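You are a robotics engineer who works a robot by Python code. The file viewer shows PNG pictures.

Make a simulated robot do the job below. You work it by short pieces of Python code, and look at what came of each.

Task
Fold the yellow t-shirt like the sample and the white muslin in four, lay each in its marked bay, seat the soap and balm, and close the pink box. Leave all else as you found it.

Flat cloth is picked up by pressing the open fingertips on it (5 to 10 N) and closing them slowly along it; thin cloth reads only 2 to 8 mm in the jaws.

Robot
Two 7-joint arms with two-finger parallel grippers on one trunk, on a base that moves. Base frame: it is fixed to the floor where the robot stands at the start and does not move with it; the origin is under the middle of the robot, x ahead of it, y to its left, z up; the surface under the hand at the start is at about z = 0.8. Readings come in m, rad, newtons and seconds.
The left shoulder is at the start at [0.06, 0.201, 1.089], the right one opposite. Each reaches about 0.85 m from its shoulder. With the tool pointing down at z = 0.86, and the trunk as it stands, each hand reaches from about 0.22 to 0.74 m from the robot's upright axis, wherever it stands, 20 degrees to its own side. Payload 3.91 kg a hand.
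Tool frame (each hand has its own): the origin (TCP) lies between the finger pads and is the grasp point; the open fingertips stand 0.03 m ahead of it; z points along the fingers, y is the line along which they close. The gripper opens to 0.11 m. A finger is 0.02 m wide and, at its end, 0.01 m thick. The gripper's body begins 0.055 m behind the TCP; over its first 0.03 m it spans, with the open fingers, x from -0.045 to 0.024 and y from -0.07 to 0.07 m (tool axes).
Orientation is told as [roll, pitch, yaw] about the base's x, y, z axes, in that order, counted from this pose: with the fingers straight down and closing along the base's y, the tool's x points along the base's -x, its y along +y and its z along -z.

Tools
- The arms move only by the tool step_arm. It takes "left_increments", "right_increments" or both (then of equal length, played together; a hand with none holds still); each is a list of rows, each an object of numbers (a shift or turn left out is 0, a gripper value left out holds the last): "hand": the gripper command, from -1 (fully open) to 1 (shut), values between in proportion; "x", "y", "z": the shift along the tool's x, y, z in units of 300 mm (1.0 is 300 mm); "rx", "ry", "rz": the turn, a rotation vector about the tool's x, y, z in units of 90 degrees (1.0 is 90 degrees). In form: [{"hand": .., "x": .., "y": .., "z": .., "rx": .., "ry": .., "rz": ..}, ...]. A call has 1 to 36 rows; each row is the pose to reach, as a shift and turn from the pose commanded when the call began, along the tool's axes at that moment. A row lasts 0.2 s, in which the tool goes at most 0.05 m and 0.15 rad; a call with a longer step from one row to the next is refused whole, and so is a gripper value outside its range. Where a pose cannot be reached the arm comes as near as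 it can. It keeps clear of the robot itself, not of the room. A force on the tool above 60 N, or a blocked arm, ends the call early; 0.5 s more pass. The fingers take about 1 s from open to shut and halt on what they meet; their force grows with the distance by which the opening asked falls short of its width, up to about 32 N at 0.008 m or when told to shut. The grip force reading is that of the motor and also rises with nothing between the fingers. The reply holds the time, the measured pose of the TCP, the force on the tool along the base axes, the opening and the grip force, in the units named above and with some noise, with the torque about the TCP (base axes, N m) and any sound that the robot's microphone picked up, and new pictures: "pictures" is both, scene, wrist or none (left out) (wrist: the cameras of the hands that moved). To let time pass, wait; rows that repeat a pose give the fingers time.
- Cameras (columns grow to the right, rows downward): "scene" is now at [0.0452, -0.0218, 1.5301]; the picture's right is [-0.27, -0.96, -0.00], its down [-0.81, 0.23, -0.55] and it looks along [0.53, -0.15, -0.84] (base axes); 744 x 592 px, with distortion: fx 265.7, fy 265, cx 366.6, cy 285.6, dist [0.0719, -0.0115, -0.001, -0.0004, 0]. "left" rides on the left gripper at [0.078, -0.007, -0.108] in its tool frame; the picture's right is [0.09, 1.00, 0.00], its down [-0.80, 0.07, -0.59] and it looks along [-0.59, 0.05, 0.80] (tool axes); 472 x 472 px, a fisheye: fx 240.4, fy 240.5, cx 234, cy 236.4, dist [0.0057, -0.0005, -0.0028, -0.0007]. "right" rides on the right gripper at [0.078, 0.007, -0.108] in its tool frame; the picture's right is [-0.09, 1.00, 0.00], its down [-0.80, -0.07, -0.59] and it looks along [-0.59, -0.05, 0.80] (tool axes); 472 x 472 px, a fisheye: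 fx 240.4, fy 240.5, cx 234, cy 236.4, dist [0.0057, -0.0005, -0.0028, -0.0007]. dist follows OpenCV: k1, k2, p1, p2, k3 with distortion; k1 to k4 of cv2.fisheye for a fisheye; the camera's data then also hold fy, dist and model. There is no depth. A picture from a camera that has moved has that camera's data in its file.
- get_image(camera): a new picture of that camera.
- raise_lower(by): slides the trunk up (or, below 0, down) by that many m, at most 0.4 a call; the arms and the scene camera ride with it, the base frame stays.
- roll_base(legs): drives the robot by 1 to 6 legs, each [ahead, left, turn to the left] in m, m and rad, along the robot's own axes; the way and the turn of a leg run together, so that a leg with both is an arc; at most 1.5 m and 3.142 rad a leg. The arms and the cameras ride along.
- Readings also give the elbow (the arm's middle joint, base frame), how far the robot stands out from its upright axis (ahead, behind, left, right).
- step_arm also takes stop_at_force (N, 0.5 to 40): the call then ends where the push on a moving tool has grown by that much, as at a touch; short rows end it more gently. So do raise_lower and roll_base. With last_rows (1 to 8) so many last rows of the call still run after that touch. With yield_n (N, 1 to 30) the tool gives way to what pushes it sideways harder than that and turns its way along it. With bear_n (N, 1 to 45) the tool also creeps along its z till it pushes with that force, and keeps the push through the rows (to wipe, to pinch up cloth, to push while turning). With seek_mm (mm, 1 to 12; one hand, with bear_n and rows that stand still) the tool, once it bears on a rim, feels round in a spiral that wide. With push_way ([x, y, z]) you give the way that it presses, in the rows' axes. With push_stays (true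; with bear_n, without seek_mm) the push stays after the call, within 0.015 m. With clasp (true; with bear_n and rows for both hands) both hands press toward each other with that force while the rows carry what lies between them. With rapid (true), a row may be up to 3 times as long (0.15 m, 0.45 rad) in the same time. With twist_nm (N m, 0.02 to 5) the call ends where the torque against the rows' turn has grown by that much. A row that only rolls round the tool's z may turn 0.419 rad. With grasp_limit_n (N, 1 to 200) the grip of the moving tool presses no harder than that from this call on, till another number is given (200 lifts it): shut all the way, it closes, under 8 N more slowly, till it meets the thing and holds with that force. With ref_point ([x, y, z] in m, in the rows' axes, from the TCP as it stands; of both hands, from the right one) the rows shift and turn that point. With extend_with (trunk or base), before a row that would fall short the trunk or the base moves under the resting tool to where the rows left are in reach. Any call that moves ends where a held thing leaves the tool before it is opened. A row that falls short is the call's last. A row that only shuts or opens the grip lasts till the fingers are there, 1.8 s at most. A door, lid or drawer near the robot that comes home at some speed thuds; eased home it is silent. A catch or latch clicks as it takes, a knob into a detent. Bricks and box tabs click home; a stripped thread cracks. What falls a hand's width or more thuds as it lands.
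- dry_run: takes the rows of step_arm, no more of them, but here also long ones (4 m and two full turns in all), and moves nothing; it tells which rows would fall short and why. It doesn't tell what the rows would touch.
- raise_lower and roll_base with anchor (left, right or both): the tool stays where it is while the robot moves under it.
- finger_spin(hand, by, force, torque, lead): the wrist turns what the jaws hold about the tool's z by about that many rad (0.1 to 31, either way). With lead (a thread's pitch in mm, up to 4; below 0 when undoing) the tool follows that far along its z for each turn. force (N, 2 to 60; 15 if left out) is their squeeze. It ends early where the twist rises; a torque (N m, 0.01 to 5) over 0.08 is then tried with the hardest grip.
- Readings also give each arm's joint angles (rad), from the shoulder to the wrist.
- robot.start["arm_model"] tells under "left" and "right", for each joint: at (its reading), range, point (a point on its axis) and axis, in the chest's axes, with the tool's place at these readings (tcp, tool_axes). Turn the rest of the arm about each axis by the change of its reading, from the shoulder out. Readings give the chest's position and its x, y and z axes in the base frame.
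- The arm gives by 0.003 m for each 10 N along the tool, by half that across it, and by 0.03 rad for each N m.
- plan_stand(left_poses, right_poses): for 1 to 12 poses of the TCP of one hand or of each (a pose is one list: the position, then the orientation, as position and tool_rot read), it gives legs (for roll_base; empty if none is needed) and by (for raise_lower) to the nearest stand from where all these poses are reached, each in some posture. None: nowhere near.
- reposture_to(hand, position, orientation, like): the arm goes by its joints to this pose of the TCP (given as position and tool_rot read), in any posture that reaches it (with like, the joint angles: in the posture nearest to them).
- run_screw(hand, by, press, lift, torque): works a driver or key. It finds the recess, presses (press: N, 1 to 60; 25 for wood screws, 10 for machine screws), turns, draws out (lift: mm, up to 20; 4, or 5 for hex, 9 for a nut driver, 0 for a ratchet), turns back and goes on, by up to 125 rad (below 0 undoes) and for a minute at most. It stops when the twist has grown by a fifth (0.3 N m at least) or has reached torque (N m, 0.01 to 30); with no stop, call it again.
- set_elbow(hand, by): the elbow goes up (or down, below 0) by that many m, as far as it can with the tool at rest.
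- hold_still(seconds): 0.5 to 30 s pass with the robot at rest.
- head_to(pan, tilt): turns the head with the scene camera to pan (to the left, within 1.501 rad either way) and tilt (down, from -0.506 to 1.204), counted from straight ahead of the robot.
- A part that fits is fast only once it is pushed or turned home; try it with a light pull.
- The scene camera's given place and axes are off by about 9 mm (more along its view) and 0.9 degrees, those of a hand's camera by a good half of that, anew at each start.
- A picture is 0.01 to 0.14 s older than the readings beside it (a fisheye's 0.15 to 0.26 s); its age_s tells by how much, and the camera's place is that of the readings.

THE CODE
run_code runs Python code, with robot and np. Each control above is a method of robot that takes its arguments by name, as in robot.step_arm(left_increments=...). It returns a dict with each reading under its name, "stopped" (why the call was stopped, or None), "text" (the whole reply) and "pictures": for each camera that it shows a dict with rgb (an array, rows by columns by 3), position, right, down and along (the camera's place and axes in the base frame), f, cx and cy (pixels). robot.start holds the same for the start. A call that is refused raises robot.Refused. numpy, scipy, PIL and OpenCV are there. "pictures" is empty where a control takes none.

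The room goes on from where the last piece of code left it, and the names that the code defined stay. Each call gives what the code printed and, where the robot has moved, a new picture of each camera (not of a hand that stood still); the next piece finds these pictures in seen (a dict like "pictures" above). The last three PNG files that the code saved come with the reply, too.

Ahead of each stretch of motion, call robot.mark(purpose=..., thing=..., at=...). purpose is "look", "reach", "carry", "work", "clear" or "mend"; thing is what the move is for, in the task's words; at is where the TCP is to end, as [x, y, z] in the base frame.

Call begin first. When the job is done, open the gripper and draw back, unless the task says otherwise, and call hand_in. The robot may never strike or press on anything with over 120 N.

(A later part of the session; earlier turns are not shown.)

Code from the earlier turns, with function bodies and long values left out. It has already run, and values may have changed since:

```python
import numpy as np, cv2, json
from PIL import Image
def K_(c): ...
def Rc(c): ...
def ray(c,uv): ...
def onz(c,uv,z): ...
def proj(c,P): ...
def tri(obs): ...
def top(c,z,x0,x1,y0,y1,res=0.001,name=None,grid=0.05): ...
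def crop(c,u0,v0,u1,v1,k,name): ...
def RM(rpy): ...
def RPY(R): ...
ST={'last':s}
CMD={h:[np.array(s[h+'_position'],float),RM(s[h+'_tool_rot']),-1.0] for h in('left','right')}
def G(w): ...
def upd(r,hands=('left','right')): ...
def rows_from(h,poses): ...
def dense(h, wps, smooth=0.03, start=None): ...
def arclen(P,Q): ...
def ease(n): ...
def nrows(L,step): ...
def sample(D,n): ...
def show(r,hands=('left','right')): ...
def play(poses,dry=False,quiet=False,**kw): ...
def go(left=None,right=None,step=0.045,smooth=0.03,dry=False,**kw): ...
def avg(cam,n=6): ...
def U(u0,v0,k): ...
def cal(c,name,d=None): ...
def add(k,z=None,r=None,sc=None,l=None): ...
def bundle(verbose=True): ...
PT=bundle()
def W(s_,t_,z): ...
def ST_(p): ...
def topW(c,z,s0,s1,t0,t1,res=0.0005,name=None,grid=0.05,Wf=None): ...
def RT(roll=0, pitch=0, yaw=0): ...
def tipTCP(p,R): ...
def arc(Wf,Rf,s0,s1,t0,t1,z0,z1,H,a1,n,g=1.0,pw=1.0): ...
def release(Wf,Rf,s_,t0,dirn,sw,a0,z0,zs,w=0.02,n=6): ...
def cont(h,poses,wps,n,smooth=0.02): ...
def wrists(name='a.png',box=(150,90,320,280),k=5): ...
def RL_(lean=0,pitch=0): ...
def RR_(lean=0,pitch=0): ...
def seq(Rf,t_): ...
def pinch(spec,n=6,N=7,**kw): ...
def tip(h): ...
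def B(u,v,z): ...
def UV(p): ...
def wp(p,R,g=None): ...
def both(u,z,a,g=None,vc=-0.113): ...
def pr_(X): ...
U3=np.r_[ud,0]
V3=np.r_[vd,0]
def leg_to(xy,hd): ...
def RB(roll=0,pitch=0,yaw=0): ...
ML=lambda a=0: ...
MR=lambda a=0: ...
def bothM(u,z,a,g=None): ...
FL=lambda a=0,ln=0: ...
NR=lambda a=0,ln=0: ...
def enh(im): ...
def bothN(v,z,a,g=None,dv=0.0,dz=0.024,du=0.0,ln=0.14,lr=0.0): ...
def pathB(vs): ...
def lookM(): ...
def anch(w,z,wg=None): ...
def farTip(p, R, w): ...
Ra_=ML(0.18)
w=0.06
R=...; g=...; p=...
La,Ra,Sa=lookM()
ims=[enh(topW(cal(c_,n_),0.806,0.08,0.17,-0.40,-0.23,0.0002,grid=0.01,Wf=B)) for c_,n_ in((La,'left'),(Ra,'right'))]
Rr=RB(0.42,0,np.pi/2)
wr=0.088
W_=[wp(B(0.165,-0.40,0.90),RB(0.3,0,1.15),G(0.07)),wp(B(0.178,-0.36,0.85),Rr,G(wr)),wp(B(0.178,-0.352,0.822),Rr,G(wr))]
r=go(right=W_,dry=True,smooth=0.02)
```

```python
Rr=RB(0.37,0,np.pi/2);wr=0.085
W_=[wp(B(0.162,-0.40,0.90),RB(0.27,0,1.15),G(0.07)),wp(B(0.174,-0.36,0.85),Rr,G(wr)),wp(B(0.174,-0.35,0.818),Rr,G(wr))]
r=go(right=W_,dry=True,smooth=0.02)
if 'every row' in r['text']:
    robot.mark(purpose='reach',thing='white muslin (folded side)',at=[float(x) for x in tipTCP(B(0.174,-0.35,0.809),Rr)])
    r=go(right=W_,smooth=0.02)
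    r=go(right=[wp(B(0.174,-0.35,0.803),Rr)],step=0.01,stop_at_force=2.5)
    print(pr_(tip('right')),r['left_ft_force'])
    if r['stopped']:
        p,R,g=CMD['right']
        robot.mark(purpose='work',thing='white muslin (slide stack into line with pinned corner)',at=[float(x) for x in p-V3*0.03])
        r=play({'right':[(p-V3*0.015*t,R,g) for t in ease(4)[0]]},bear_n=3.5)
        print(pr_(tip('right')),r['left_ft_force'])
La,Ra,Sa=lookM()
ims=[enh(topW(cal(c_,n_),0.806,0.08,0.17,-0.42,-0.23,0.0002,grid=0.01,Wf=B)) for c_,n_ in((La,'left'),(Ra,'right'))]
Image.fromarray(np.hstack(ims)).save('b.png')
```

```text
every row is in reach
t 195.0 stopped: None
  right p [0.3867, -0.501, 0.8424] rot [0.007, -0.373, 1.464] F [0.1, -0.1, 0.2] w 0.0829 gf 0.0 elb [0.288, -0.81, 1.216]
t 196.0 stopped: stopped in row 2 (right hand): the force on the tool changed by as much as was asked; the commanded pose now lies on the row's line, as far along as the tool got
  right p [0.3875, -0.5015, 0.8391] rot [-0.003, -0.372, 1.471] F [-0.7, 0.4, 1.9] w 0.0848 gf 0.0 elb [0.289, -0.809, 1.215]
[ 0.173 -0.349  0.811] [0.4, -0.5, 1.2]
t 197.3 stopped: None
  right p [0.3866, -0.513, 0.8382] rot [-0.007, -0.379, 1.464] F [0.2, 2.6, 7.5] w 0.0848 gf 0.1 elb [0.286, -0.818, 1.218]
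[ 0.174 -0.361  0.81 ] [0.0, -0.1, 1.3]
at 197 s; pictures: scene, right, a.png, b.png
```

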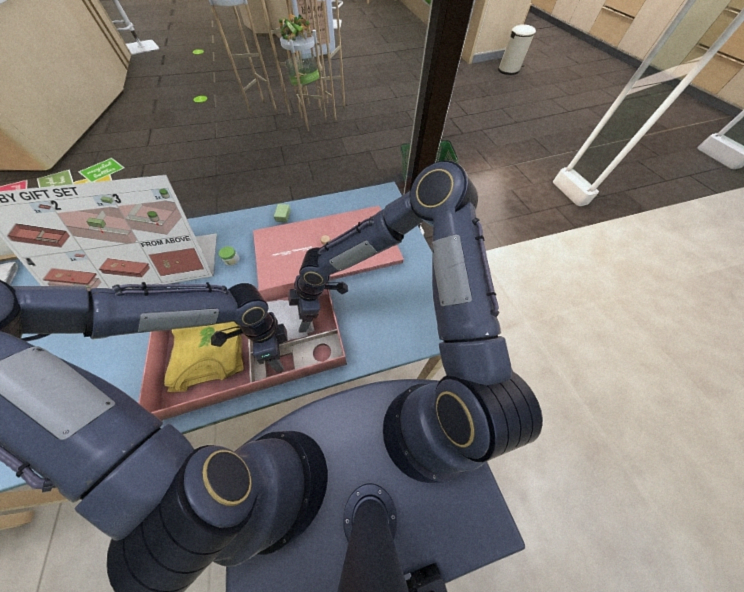

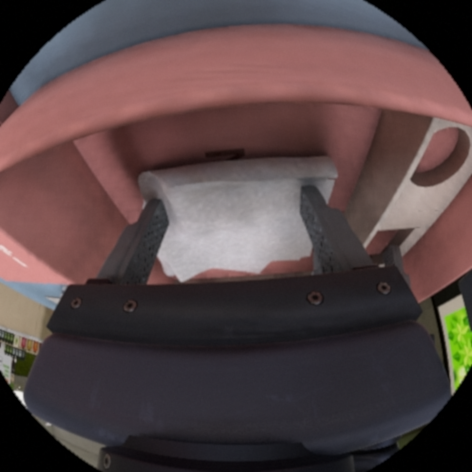

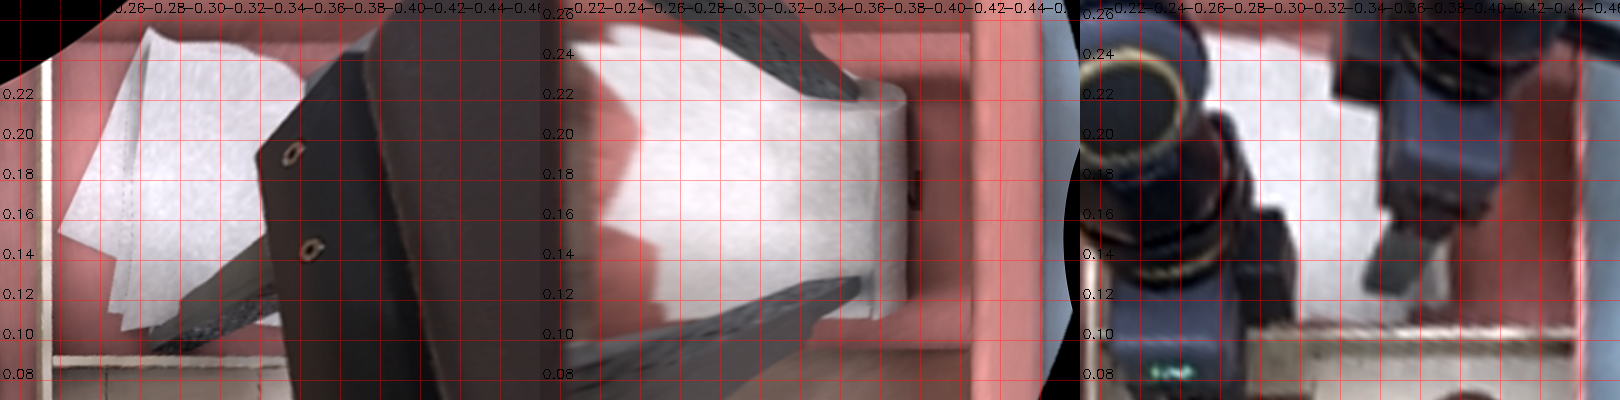

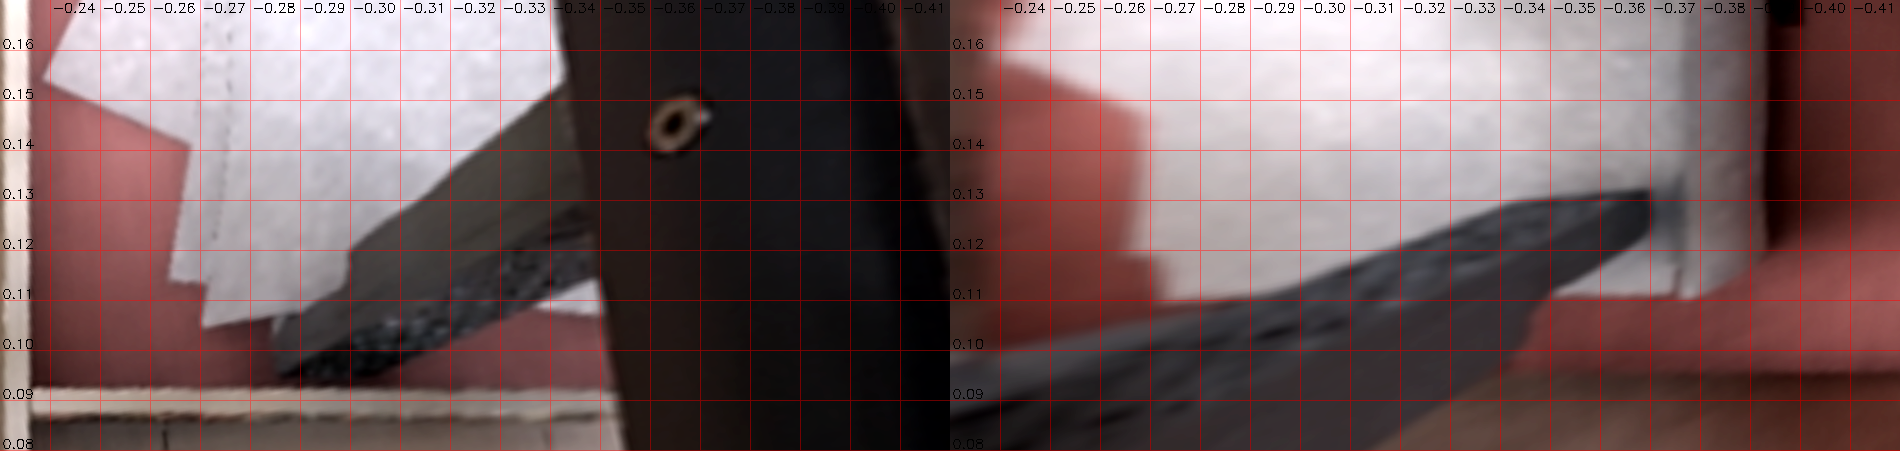

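```python
Rl=RB(-0.37,0,-np.pi/2)
p0,R0_,g0=CMD['left']
WL=[(p0+[0,0,0.045],R0_,g0),wp(B(0.115,-0.28,0.868),RB(-0.15,0.1,-np.pi/2),G(0.04)),wp(B(0.158,-0.277,0.84),Rl,G(0.004))]
n=10
PL=sample(dense('left',WL,0.015),n)
p,R,g=CMD['right']
PR=[(p+[0,0,0.0003],R,g)]*2+[(p+[0,0,0.0005]-V3*0.03*t,R,g) for t in ease(n-2)[0]]
r=play({'left':PL,'right':PR},dry=True)
if 'every row' in r['text']:
    robot.mark(purpose='work',thing='white muslin (slide to the middle of its bay)',at=[float(x) for x in PR[-1][0]])
    r=play({'left':PL,'right':PR})
La,Ra,Sa=lookM()
ims=[enh(topW(cal(c_,n_),0.806,0.08,0.18,-0.44,-0.24,0.0002,grid=0.01,Wf=B)) for c_,n_ in((La,'left'),(Ra,'right'))]
Image.fromarray(np.hstack(ims)).save('b.png')
```

```text
every row is in reach
t 200.4 stopped: None
  left p [0.3826, -0.4056, 0.8682] rot [0.0, -0.37, -1.679] F [0.1, 0.1, 0.3] w 0.0038 gf 0.0 elb [0.237, -0.11, 1.214]
  right p [0.3836, -0.5436, 0.8382] rot [-0.007, -0.375, 1.466] F [-0.4, 1.8, 5.8] w 0.0848 gf 0.1 elb [0.276, -0.843, 1.222]
at 200 s; pictures: scene, right, left, a.png, b.png
```

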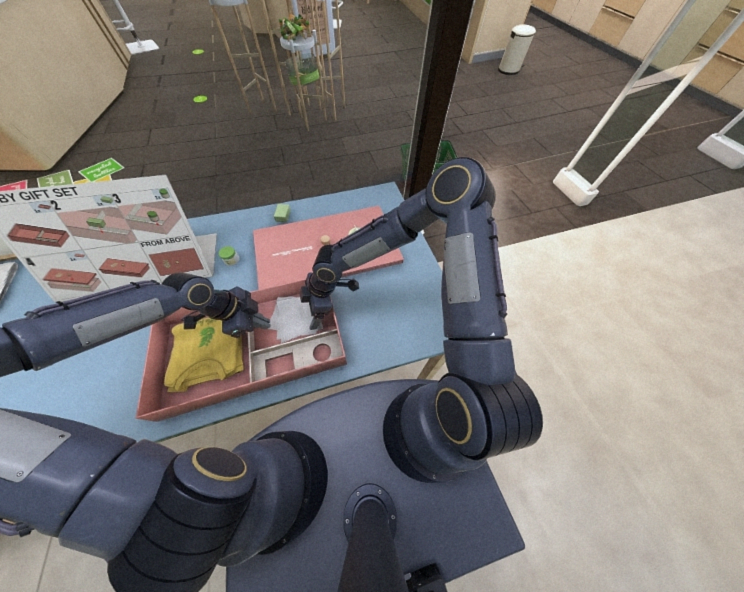

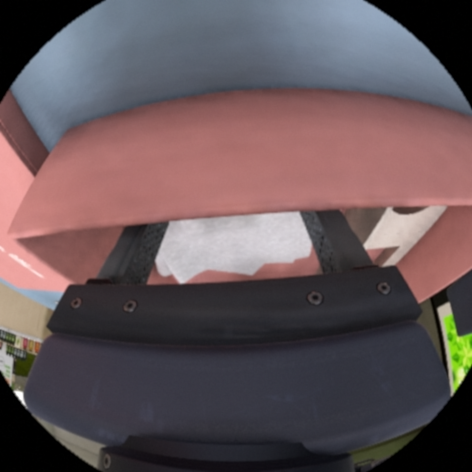

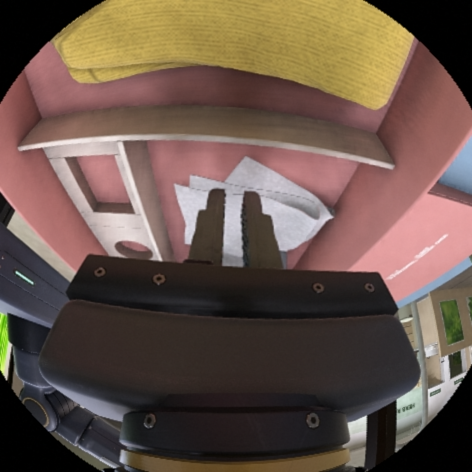

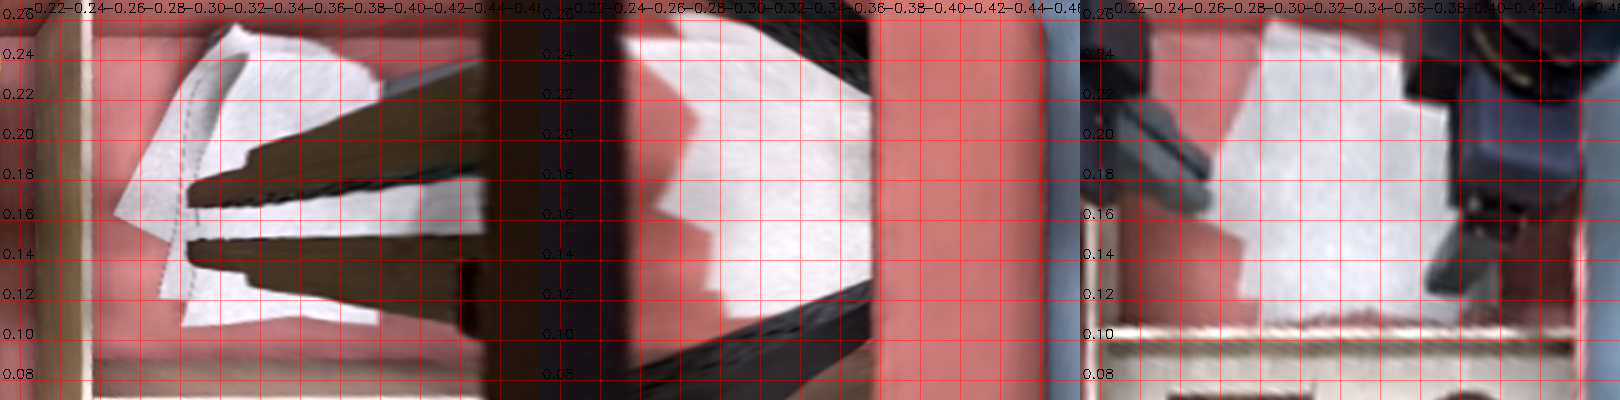

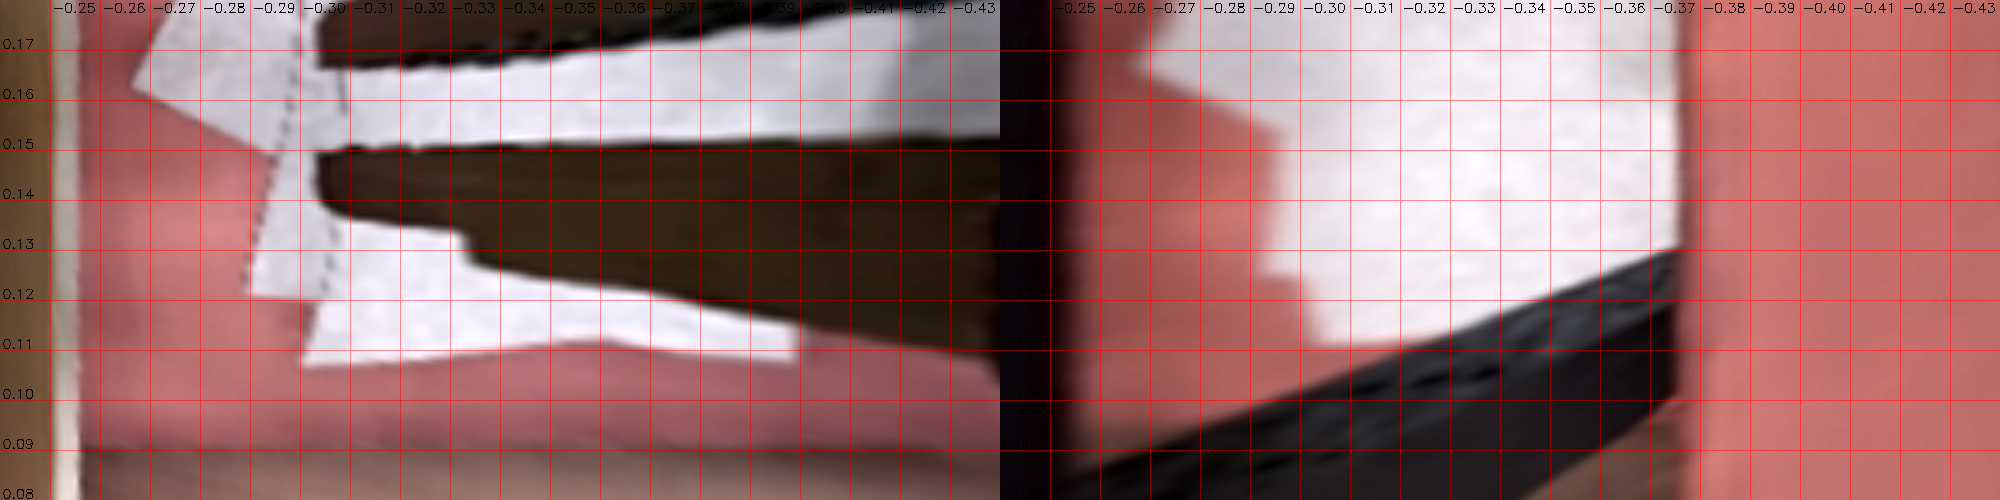

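```python
Rr2=RB(0.37,-0.08,np.pi/2)
def edgeTip(p,R,w,sgn):
    return np.array(p)-R[:,2]*0.03-sgn*R[:,1]*(w/2+0.01)
print(Rr2[:,1]@U3)
pin=lambda z:edgeTip(B(0.1135,-0.335,z),Rr2,wr,+1)
p,R,g=CMD['right']
W_=[(p+[0,0,0.025],R,g),(pin(0.838),Rr2,g),(pin(0.816),Rr2,g)]
PR=sample(dense('right',W_,0.012),7)
PL=sample(dense('left',[wp(B(0.167,-0.281,0.817),Rl,G(0.004))],0.012),7)
r=play({'left':PL,'right':PR},dry=True)
if 'every row' in r['text']:
    robot.mark(purpose='reach',thing='white muslin (pin near edge, reach stray corner)',at=[float(x) for x in pin(0.81)])
    r=play({'left':PL,'right':PR})
    r=go(right=[(pin(0.802),Rr2,g)],step=0.01,stop_at_force=4)
    p,R,g=CMD['right'];print(pr_(p+R[:,2]*0.03+R[:,1]*(wr/2+0.01)))
La,Ra,Sa=lookM()
ims=[enh(topW(cal(c_,n_),0.806,0.08,0.19,-0.42,-0.24,0.0002,grid=0.01,Wf=B)) for c_,n_ in((La,'left'),(Ra,'right'))]
Image.fromarray(np.hstack(ims)).save('b.png')
```

```text
-0.9968017063026193
every row is in reach
t 202.1 stopped: None
  left p [0.3913, -0.4106, 0.8453] rot [0.0, -0.37, -1.679] F [0.2, 0.3, 0.3] w 0.0038 gf 0.0 elb [0.251, -0.116, 1.198]
  right p [0.3793, -0.4879, 0.8453] rot [-0.079, -0.363, 1.487] F [0.2, -0.3, 0.1] w 0.0848 gf 0.1 elb [0.281, -0.78, 1.242]
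t 203.2 stopped: stopped in row 2 (right hand): the force on the tool changed by as much as was asked; the commanded pose now lies on the row's line, as far along as the tool got
  right p [0.3787, -0.4873, 0.8411] rot [-0.077, -0.365, 1.487] F [0.6, -0.4, 2.2] w 0.0848 gf 0.0 elb [0.283, -0.778, 1.24]
[ 0.112 -0.336  0.809]
at 203 s; pictures: scene, right, left, a.png, b.png
```

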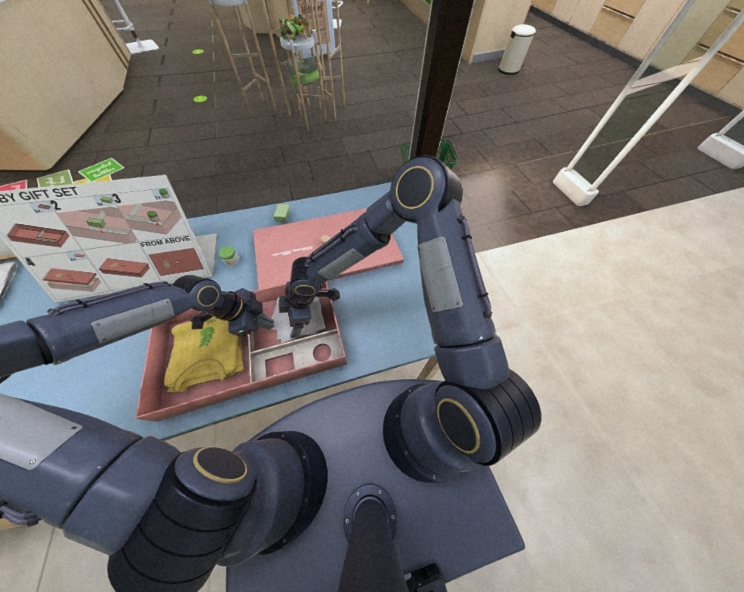

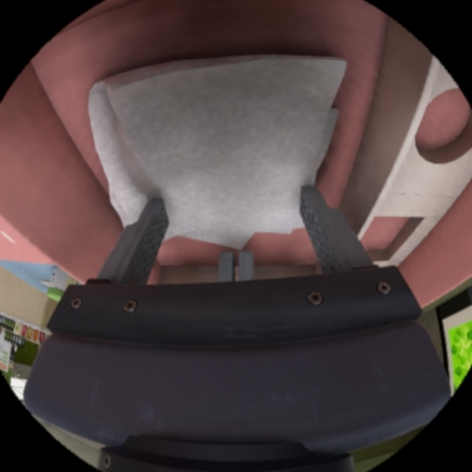

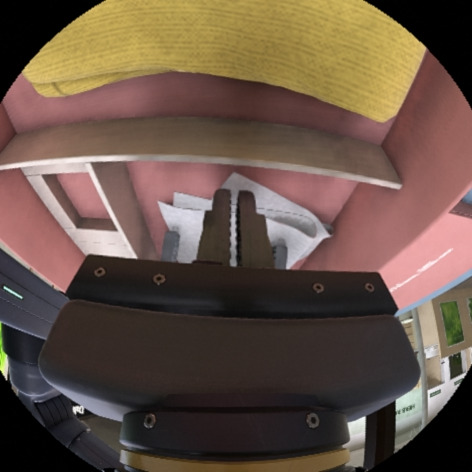

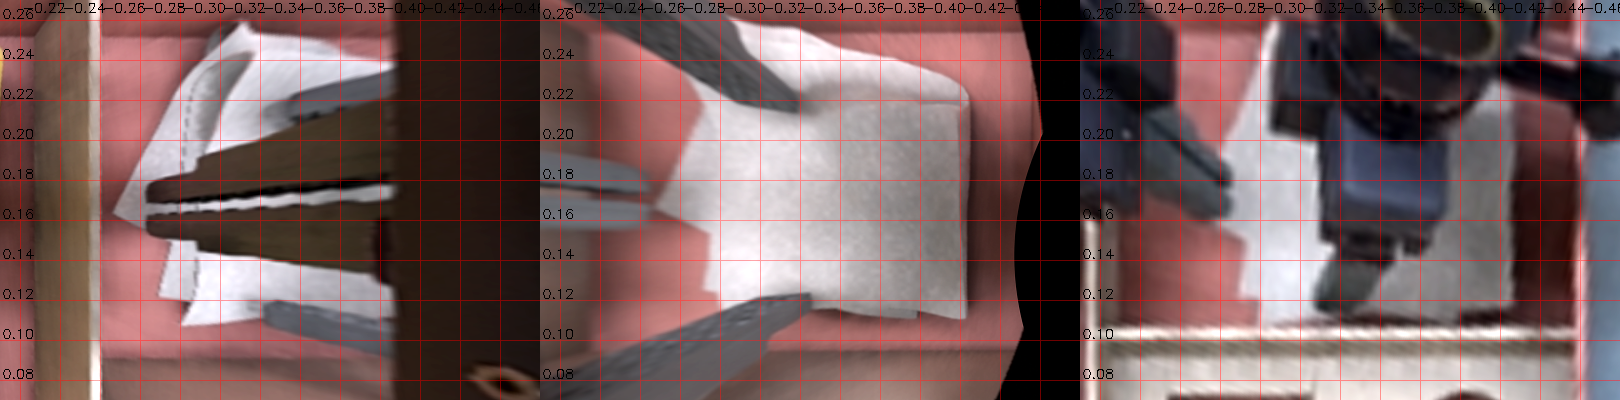

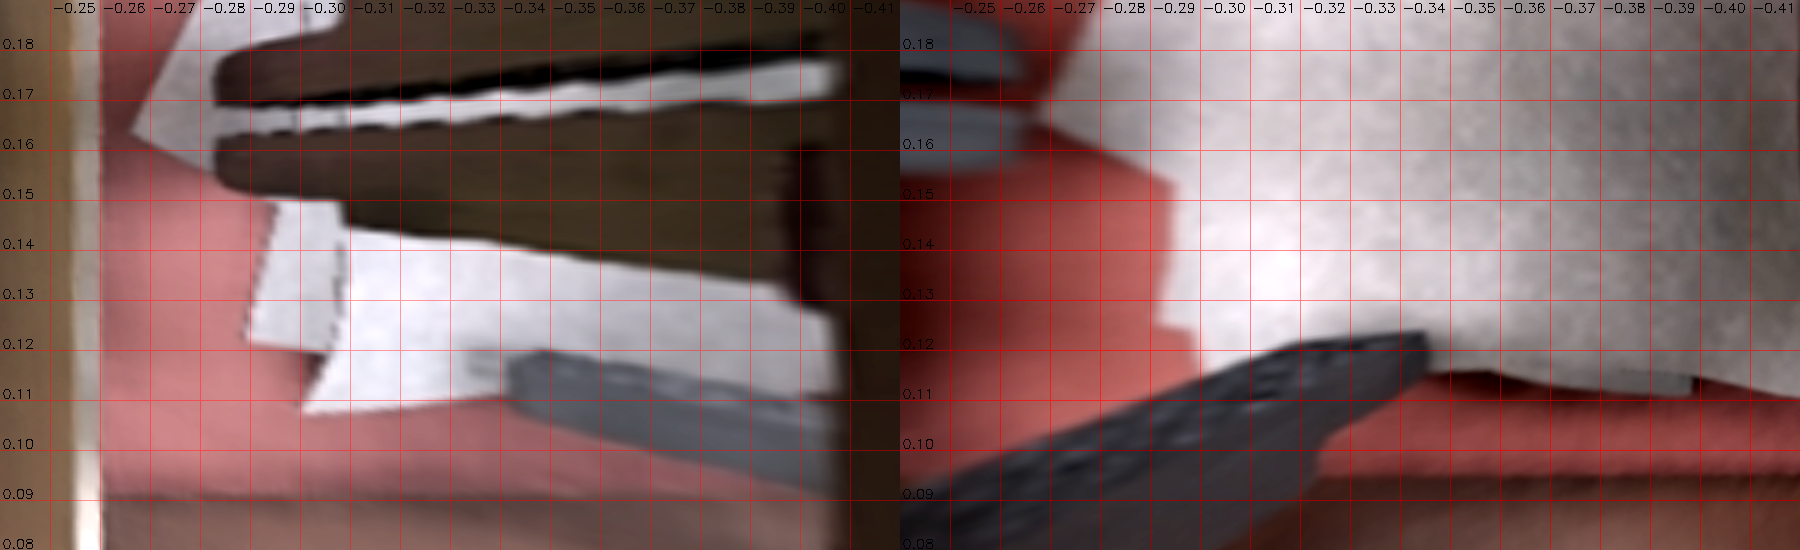

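```python
r=go(left=[wp(B(0.167,-0.281,0.809),Rl),wp(B(0.14,-0.289,0.809),Rl),wp(B(0.118,-0.299,0.809),Rl)],dry=True,step=0.012)
if 'every row' in r['text']:
    robot.mark(purpose='work',thing='white muslin (draw stray corner to the others)',at=[float(x) for x in tipTCP(B(0.118,-0.299,0.808),Rl)])
    r=go(left=[wp(B(0.167,-0.281,0.801),Rl)],step=0.01,stop_at_force=2.5)
    print(pr_(tip('left')))
    if r['stopped']:
        p,R,g=CMD['left']
        PL=[(p,R,g)]+sample(dense('left',[(p-U3*0.027-V3*0.008,R,g),(p-U3*0.049-V3*0.018,R,g)],0.01),9)
        r=play({'left':PL},bear_n=3.5);print(pr_(tip('left')),r['right_ft_force'])
La,Ra,Sa=lookM()
ims=[enh(topW(cal(c_,n_),0.806,0.08,0.19,-0.42,-0.24,0.0002,grid=0.01,Wf=B)) for c_,n_ in((La,'left'),(Ra,'right'))]
Image.fromarray(np.hstack(ims)).save('b.png')
```

```text
every row is in reach
t 204.4 stopped: stopped in row 2 (left hand): the force on the tool changed by as much as was asked; the commanded pose now lies on the row's line, as far along as the tool got
  left p [0.3908, -0.4107, 0.8368] rot [-0.002, -0.368, -1.679] F [0.5, 0.8, 2.6] w 0.0036 gf 0.2 elb [0.254, -0.117, 1.194]
[ 0.166 -0.28   0.809]
t 206.8 stopped: None
  left p [0.3409, -0.4229, 0.8368] rot [0.0, -0.368, -1.679] F [0.4, 0.2, 1.1] w 0.0038 gf 0.5 elb [0.249, -0.123, 1.217]
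[ 0.118 -0.298  0.809] [-0.2, 0.1, 2.2]
at 207 s; pictures: scene, left, a.png, b.png
```

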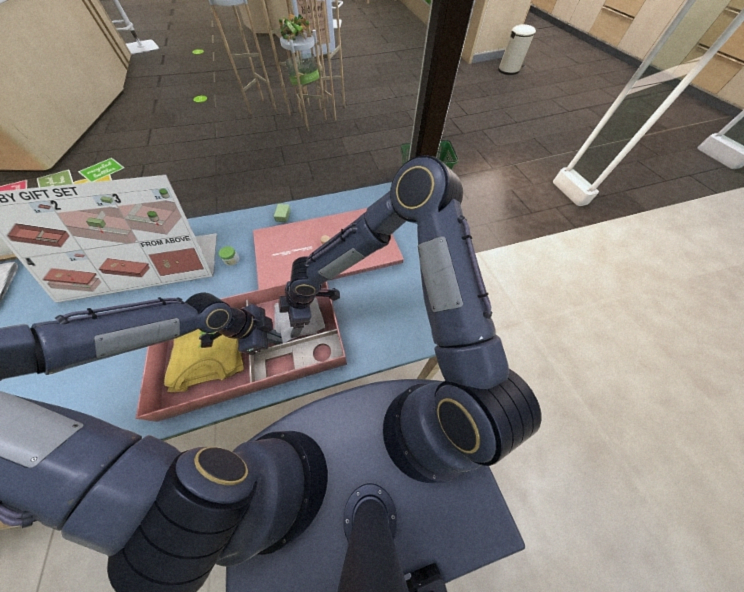

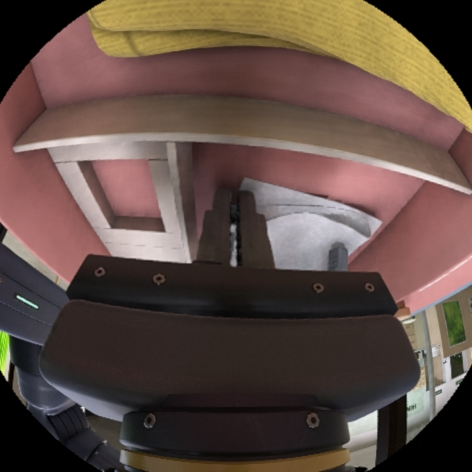

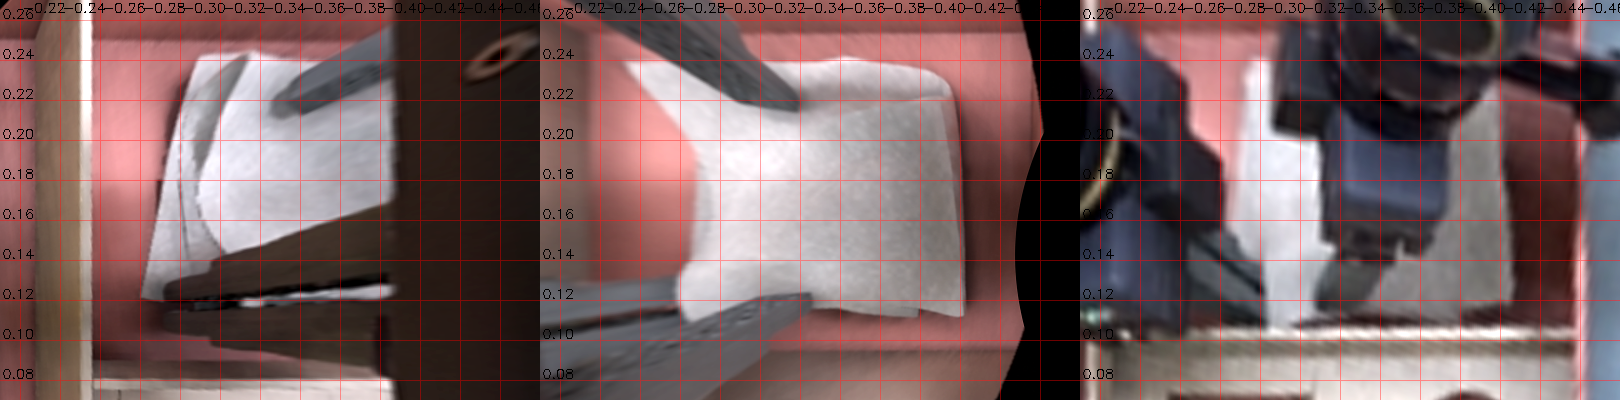

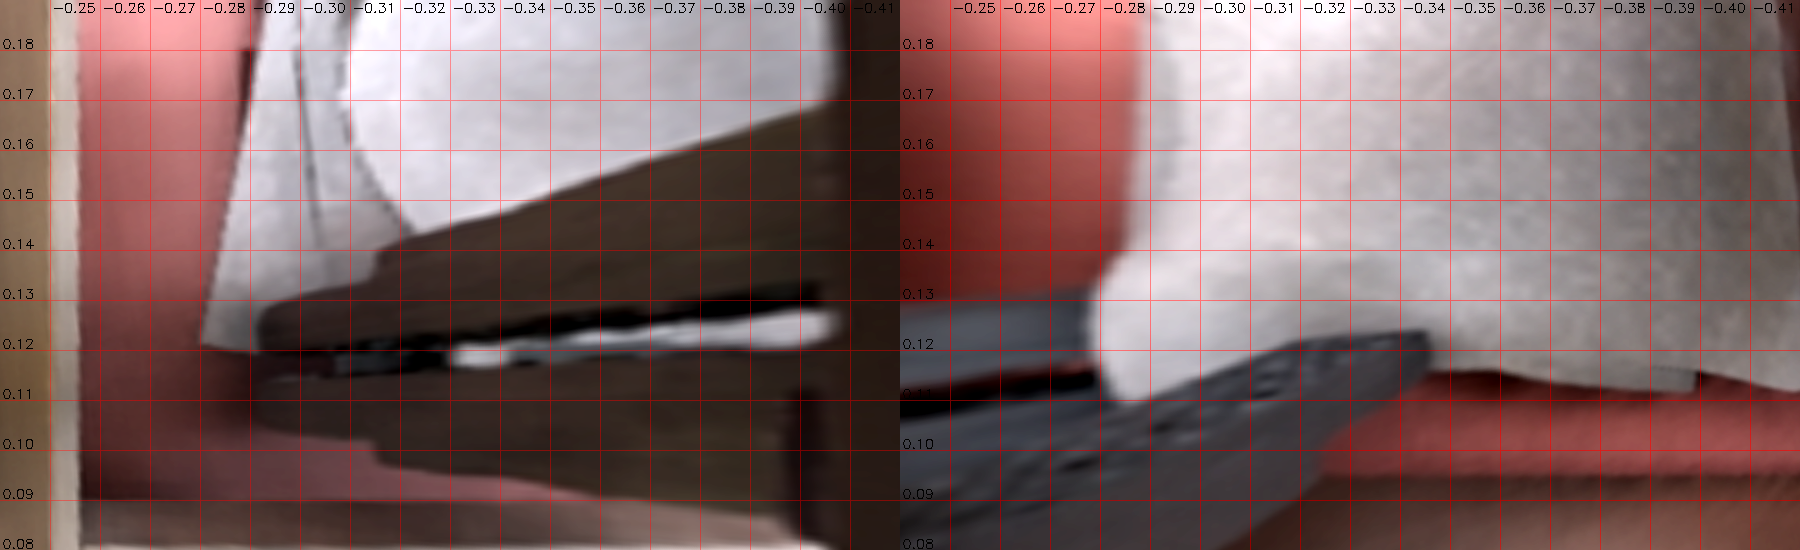

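```python
p,R,g=CMD['left']
WL=[(p+V3*0.012+[0,0,0.025],R,g),wp(B(0.15,-0.26,0.90),RB(-0.2,0,-np.pi/2),G(0.05)),wp(B(0.19,-0.24,0.93),RB(-0.1,0,-np.pi/2),G(0.08))]
p,R,g=CMD['right']
WR=[(p+[0,0,0.04],R,g),wp(B(0.20,-0.40,0.93),RB(0.15,0,np.pi/2),G(0.095))]
n=9
PL=sample(dense('left',WL,0.015),n);PR=[(p,R,g)]*2+sample(dense('right',WR,0.02),n-2)
r=play({'left':PL,'right':PR},dry=True)
if 'every row' in r['text']:
    robot.mark(purpose='clear',thing='white muslin',at=[float(x) for x in PR[-1][0]])
    r=play({'left':PL,'right':PR})
La,Ra,Sa=lookM()
m=robot.start['arm_model']['right'];print({k:np.round(np.array(v,float),3).tolist() for k,v in m.items()})
print(r['text'])
```

```text
every row is in reach
t 209.2 stopped: None
  left p [0.4175, -0.3808, 0.9594] rot [-0.003, -0.103, -1.679] F [0.3, 0.1, 0.4] w 0.0797 gf 0.0 elb [0.223, -0.15, 1.284]
  right p [0.4099, -0.549, 0.9604] rot [0.0, -0.15, 1.463] F [0.0, 0.0, 0.0] w 0.0939 gf 0.1 elb [0.245, -0.816, 1.288]
{'at': [0.407, -0.114, -0.627, 1.534, -0.246, 1.398, -1.036], 'range': [[-2.251, 2.251], [-1.466, 2.059], [-2.566, 2.566], [0.035, 2.653], [-2.862, 2.862], [-2.007, 2.007], [-3.002, 3.002]], 'point': [[0.059, -0.146, -0.153], [0.059, -0.201, -0.002], [0.049, -0.231, 0.094], [0.024, -0.301, 0.319], [0.074, -0.386, 0.302], [0.181, -0.566, 0.265], [0.181, -0.566, 0.195]], 'axis': [[0.001, 0.342, -0.94], [0.395, 0.863, 0.315], [-0.105, -0.298, 0.949], [0.855, 0.46, 0.239], [0.503, -0.847, -0.172], [0.86, 0.511, -0.001], [-0.001, -0.001, -1.0]], 'slides': [0.0, 0.0, 0.0, 0.0, 0.0, 0.0, 0.0], 'tcp': [0.181, -0.566, 0.06], 'tool_axes': [[-1.0, -0.001, 0.001], [-0.001, 1.0, -0.001], [-0.001, -0.001, -1.0]]}
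time_s: 209.2
left_position: [0.4175, -0.3808, 0.9594]
left_tool_rot: [-0.003, -0.103, -1.679]
left_ft_force: [0.3, 0.1, 0.4]
left_ft_torque: [0.0, 0.02, 0.0]
left_gripper_width: 0.0797
left_gripper_force: 0.0
left_joint angles: [0.618, 0.714, 0.89, 1.805, -0.904, 1.105, -0.895]
left_elbow: [0.223, -0.15, 1.284]
right_position: [0.4099, -0.549, 0.9604]
right_tool_rot: [0.0, -0.15, 1.463]
right_ft_force: [0.0, 0.0, 0.0]
right_ft_torque: [0.0, 0.0, -0.01]
right_gripper_width: 0.0939
right_gripper_force: 0.1
right_joint angles: [-0.082, 0.92, 0.618, 1.583, -0.794, 1.021, -0.525]
right_elbow: [0.245, -0.816, 1.288]
left joints allow a turn about the tool's z of: [2.269, -5.411]
right joints allow a turn about the tool's z of: [4.887, -2.618]
trunk travel left (down, up): [-0.531, 0.059]
robot x, y, heading: [-0.0549, -0.536, -0.098]
stands out: [0.53, 0.29, 0.49, 0.32]
chest position: [-0.0551, -0.5337, 1.09]
chest axes: [[0.9951, -0.0992, -0.0012], [0.0992, 0.9951, -0.0003], [0.0012, 0.0002, 1.0]]
head pan, tilt: [-0.274, 0.993]
at 209 s; pictures: scene, right, left, a.png
```

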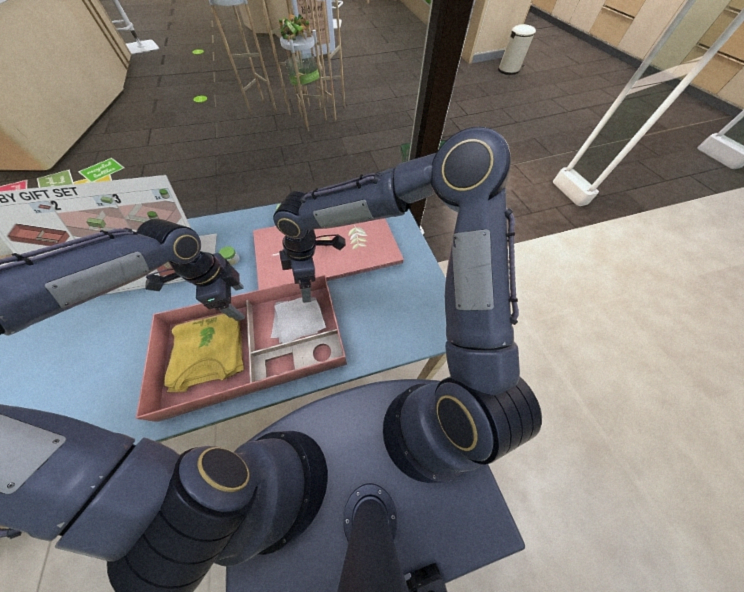

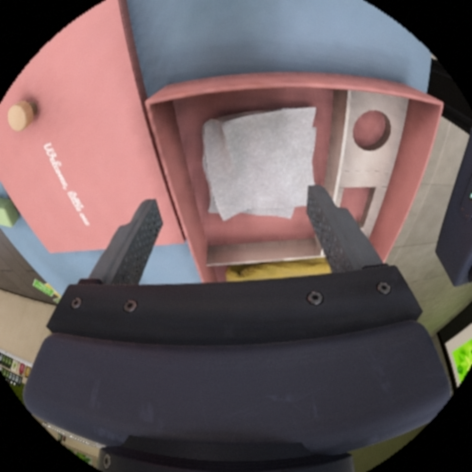

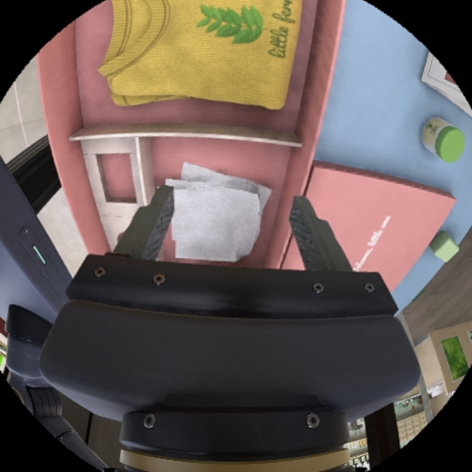

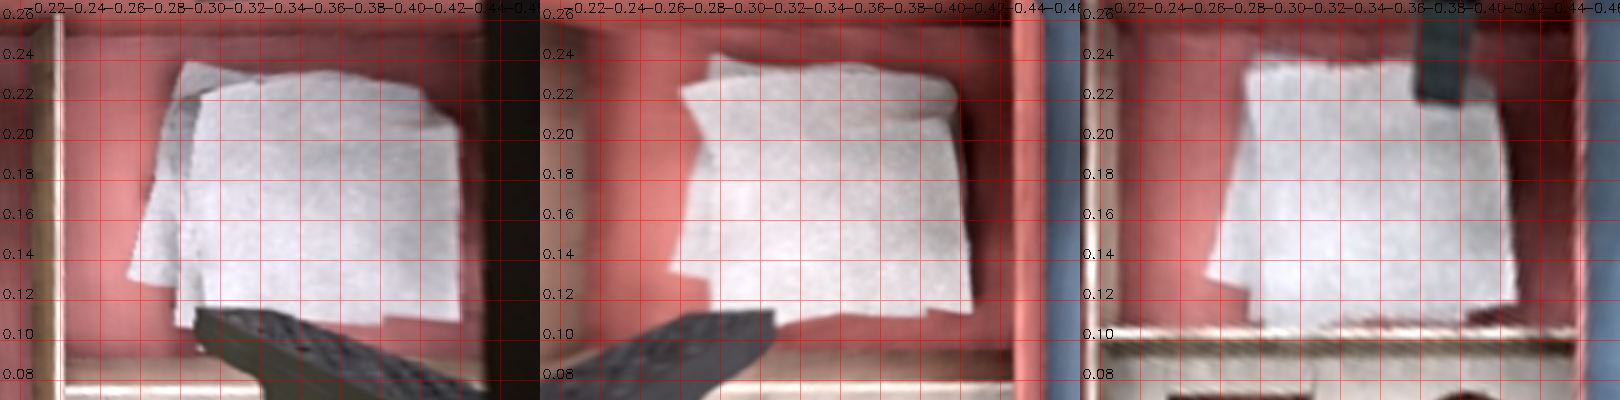

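```python
La=avg('left',6);Ra=avg('right',6);Sa=avg('scene',8)
im=np.hstack([enh(La['rgb'][145:275,150:290]),enh(Ra['rgb'][95:225,190:330])]);crop(im,0,0,im.shape[1],im.shape[0],7,'a.png')
crop(enh(Sa['rgb'][280:380,240:350]),0,0,110,100,9,'b.png')
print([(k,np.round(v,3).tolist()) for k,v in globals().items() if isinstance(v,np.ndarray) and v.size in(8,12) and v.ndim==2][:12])
print(PT if 'PT' in globals() else None)
```

```text
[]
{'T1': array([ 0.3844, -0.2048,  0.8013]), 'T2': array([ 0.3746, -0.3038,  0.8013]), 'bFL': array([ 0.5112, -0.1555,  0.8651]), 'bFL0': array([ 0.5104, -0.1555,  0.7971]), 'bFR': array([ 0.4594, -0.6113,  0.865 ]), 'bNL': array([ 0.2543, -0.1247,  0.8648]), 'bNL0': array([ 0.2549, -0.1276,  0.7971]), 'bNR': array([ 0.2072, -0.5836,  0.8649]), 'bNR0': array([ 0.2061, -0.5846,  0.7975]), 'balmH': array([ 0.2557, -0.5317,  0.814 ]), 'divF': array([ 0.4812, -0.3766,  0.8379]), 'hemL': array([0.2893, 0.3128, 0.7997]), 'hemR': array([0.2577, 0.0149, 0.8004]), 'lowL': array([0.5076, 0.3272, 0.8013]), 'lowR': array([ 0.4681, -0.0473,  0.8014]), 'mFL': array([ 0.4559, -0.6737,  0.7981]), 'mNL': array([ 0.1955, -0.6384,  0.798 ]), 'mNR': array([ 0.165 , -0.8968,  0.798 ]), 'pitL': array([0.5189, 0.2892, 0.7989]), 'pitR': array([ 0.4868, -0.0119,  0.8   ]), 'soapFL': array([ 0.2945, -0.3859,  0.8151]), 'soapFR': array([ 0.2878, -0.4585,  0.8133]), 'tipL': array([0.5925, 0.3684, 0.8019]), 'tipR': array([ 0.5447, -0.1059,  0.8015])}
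at 209 s; pictures: a.png, b.png
```

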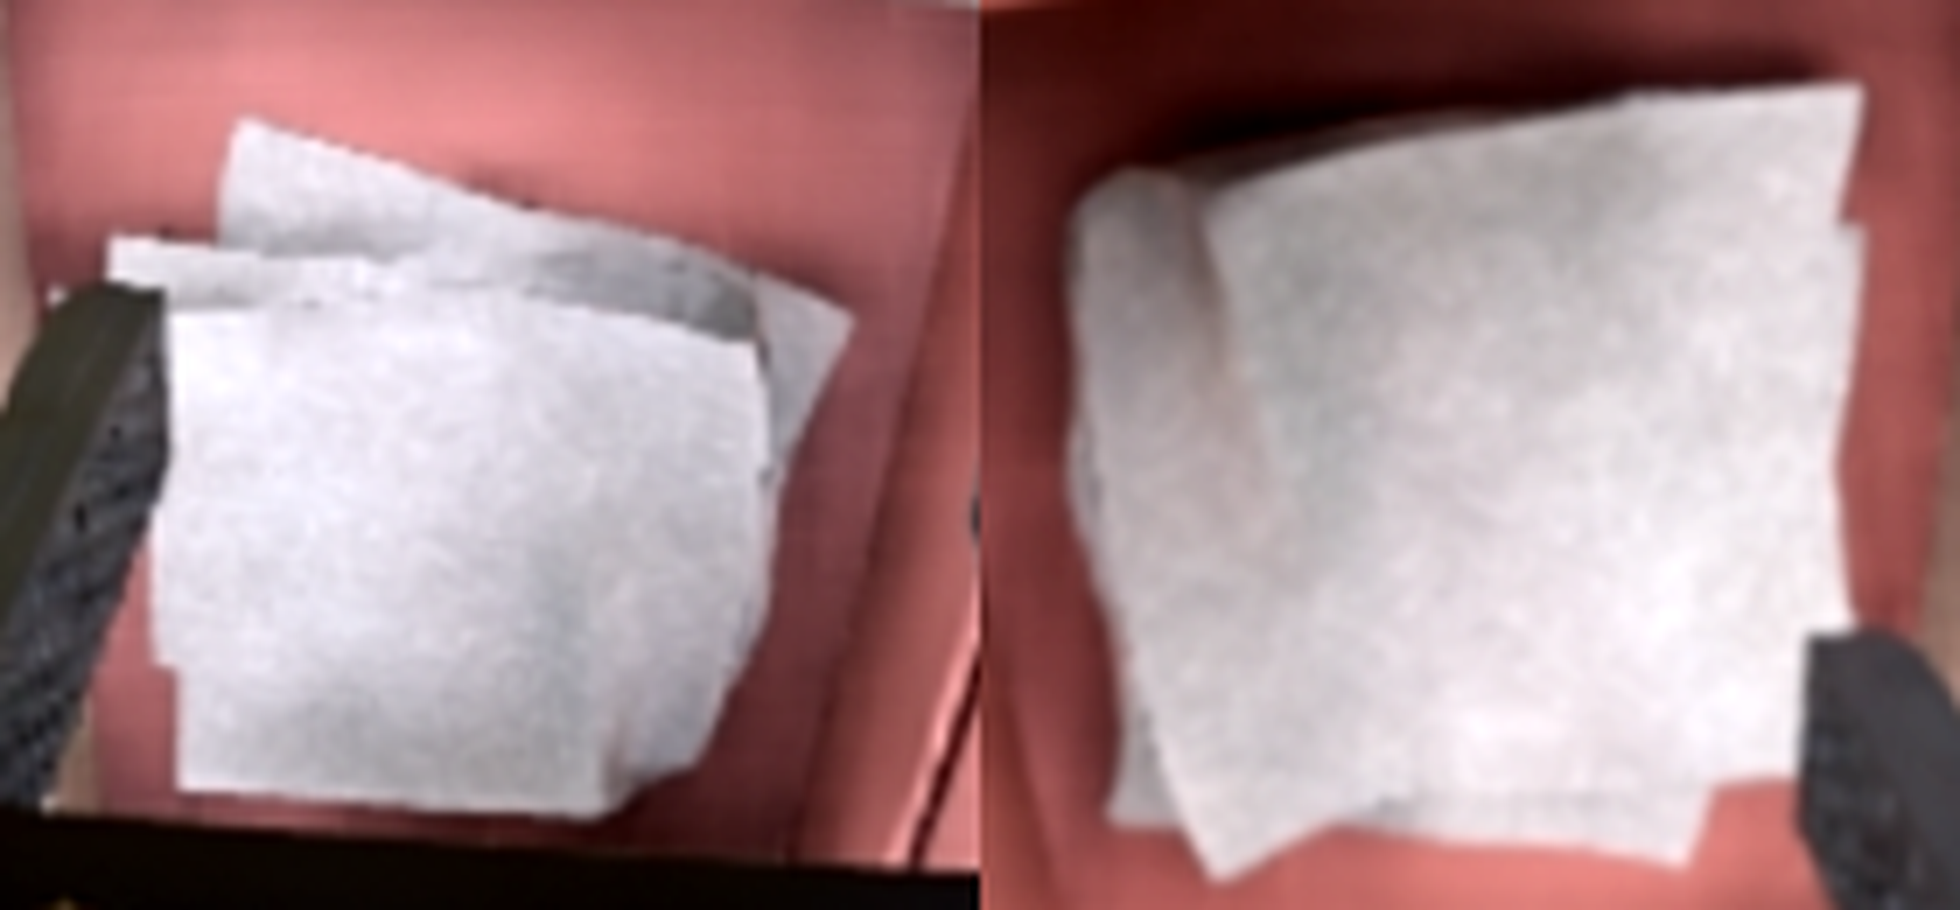

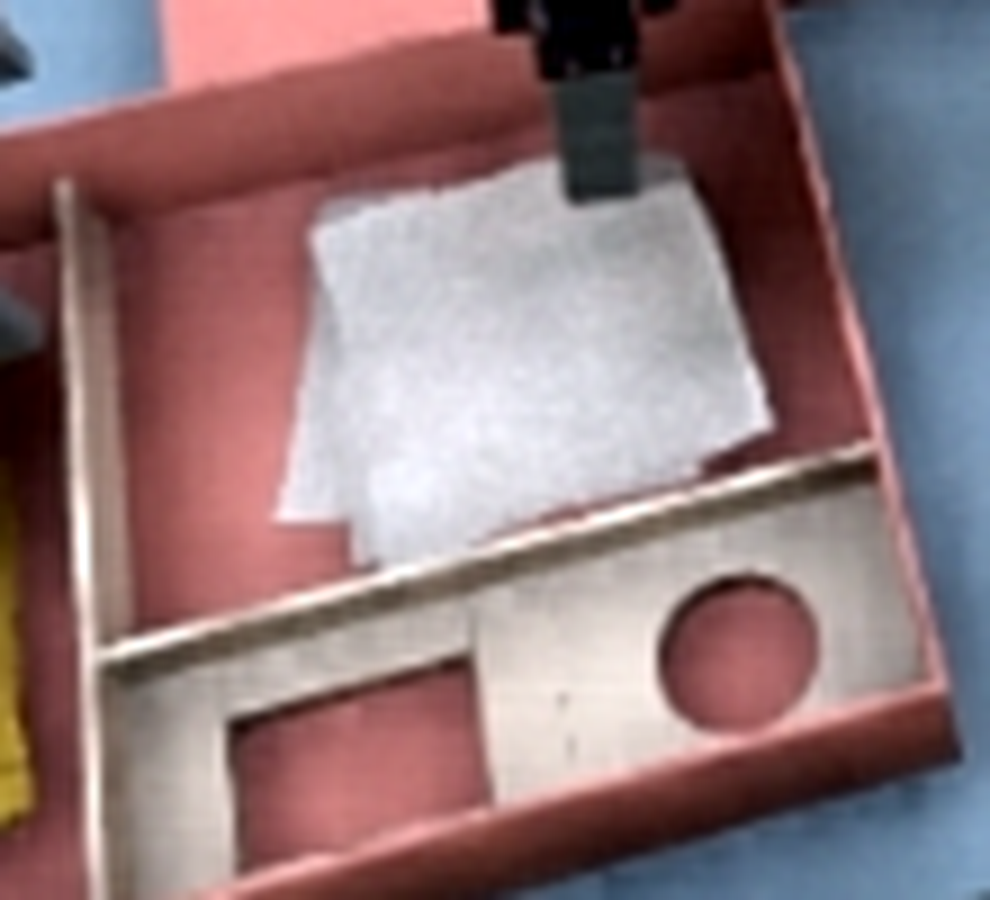

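```python
pin=lambda z:edgeTip(B(0.1125,-0.329,z),Rr2,wr,+1)
WL=[wp(B(0.147,-0.283,0.85),Rl,G(0.004)),wp(B(0.145,-0.290,0.8105),Rl,G(0.004))]
WR=[(pin(0.85)+U3*0.003,Rr2,G(wr)),(pin(0.811),Rr2,G(wr))]
n=8
PL=sample(dense('left',WL,0.015),n);PR=sample(dense('right',WR,0.015),n)
sh=U3*0.008+V3*0.021
PL2=[(PL[-1][0]-U3*0.004*t,Rl,G(0.004)) for t in [0,0,0]+list(ease(6)[0])]
PR2=[(PR[-1][0]+sh*t,Rr2,G(wr)) for t in [0,0,0]+list(ease(6)[0])]
r=play({'left':PL+PL2,'right':PR+PR2},dry=True)
if 'every row' in r['text']:
    robot.mark(purpose='reach',thing='white muslin (corners)',at=[float(x) for x in PR[-1][0]])
    r=play({'left':PL,'right':PR})
    robot.mark(purpose='work',thing='white muslin (draw corners together)',at=[float(x) for x in PR2[-1][0]])
    r=play({'left':PL2,'right':PR2},bear_n=4)
    print(pr_(tip('left')),pr_(tip('right')))
La,Ra,Sa=lookM()
ims=[enh(topW(cal(c_,n_),0.806,0.08,0.19,-0.43,-0.25,0.0002,grid=0.01,Wf=B)) for c_,n_ in((La,'left'),(Ra,'right'))]
Image.fromarray(np.hstack(ims)).save('b.png')
```

```text
every row is in reach
t 211.2 stopped: None
  left p [0.368, -0.4181, 0.8378] rot [-0.002, -0.37, -1.677] F [0.4, 0.1, 0.3] w 0.0041 gf 0.1 elb [0.252, -0.121, 1.206]
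  right p [0.3799, -0.4801, 0.843] rot [-0.082, -0.365, 1.49] F [0.0, -0.1, 0.3] w 0.0848 gf 0.0 elb [0.283, -0.772, 1.241]
t 213.5 stopped: None
  left p [0.3646, -0.418, 0.8367] rot [0.003, -0.37, -1.681] F [2.8, 2.5, 3.8] w 0.0039 gf 0.0 elb [0.251, -0.121, 1.208]
  right p [0.3892, -0.4613, 0.8423] rot [-0.079, -0.363, 1.494] F [-2.6, -4.7, 2.0] w 0.0851 gf 1.4 elb [0.289, -0.76, 1.231]
[ 0.141 -0.291  0.809] [ 0.172 -0.309  0.814]
at 214 s; pictures: scene, right, left, a.png, b.png
```

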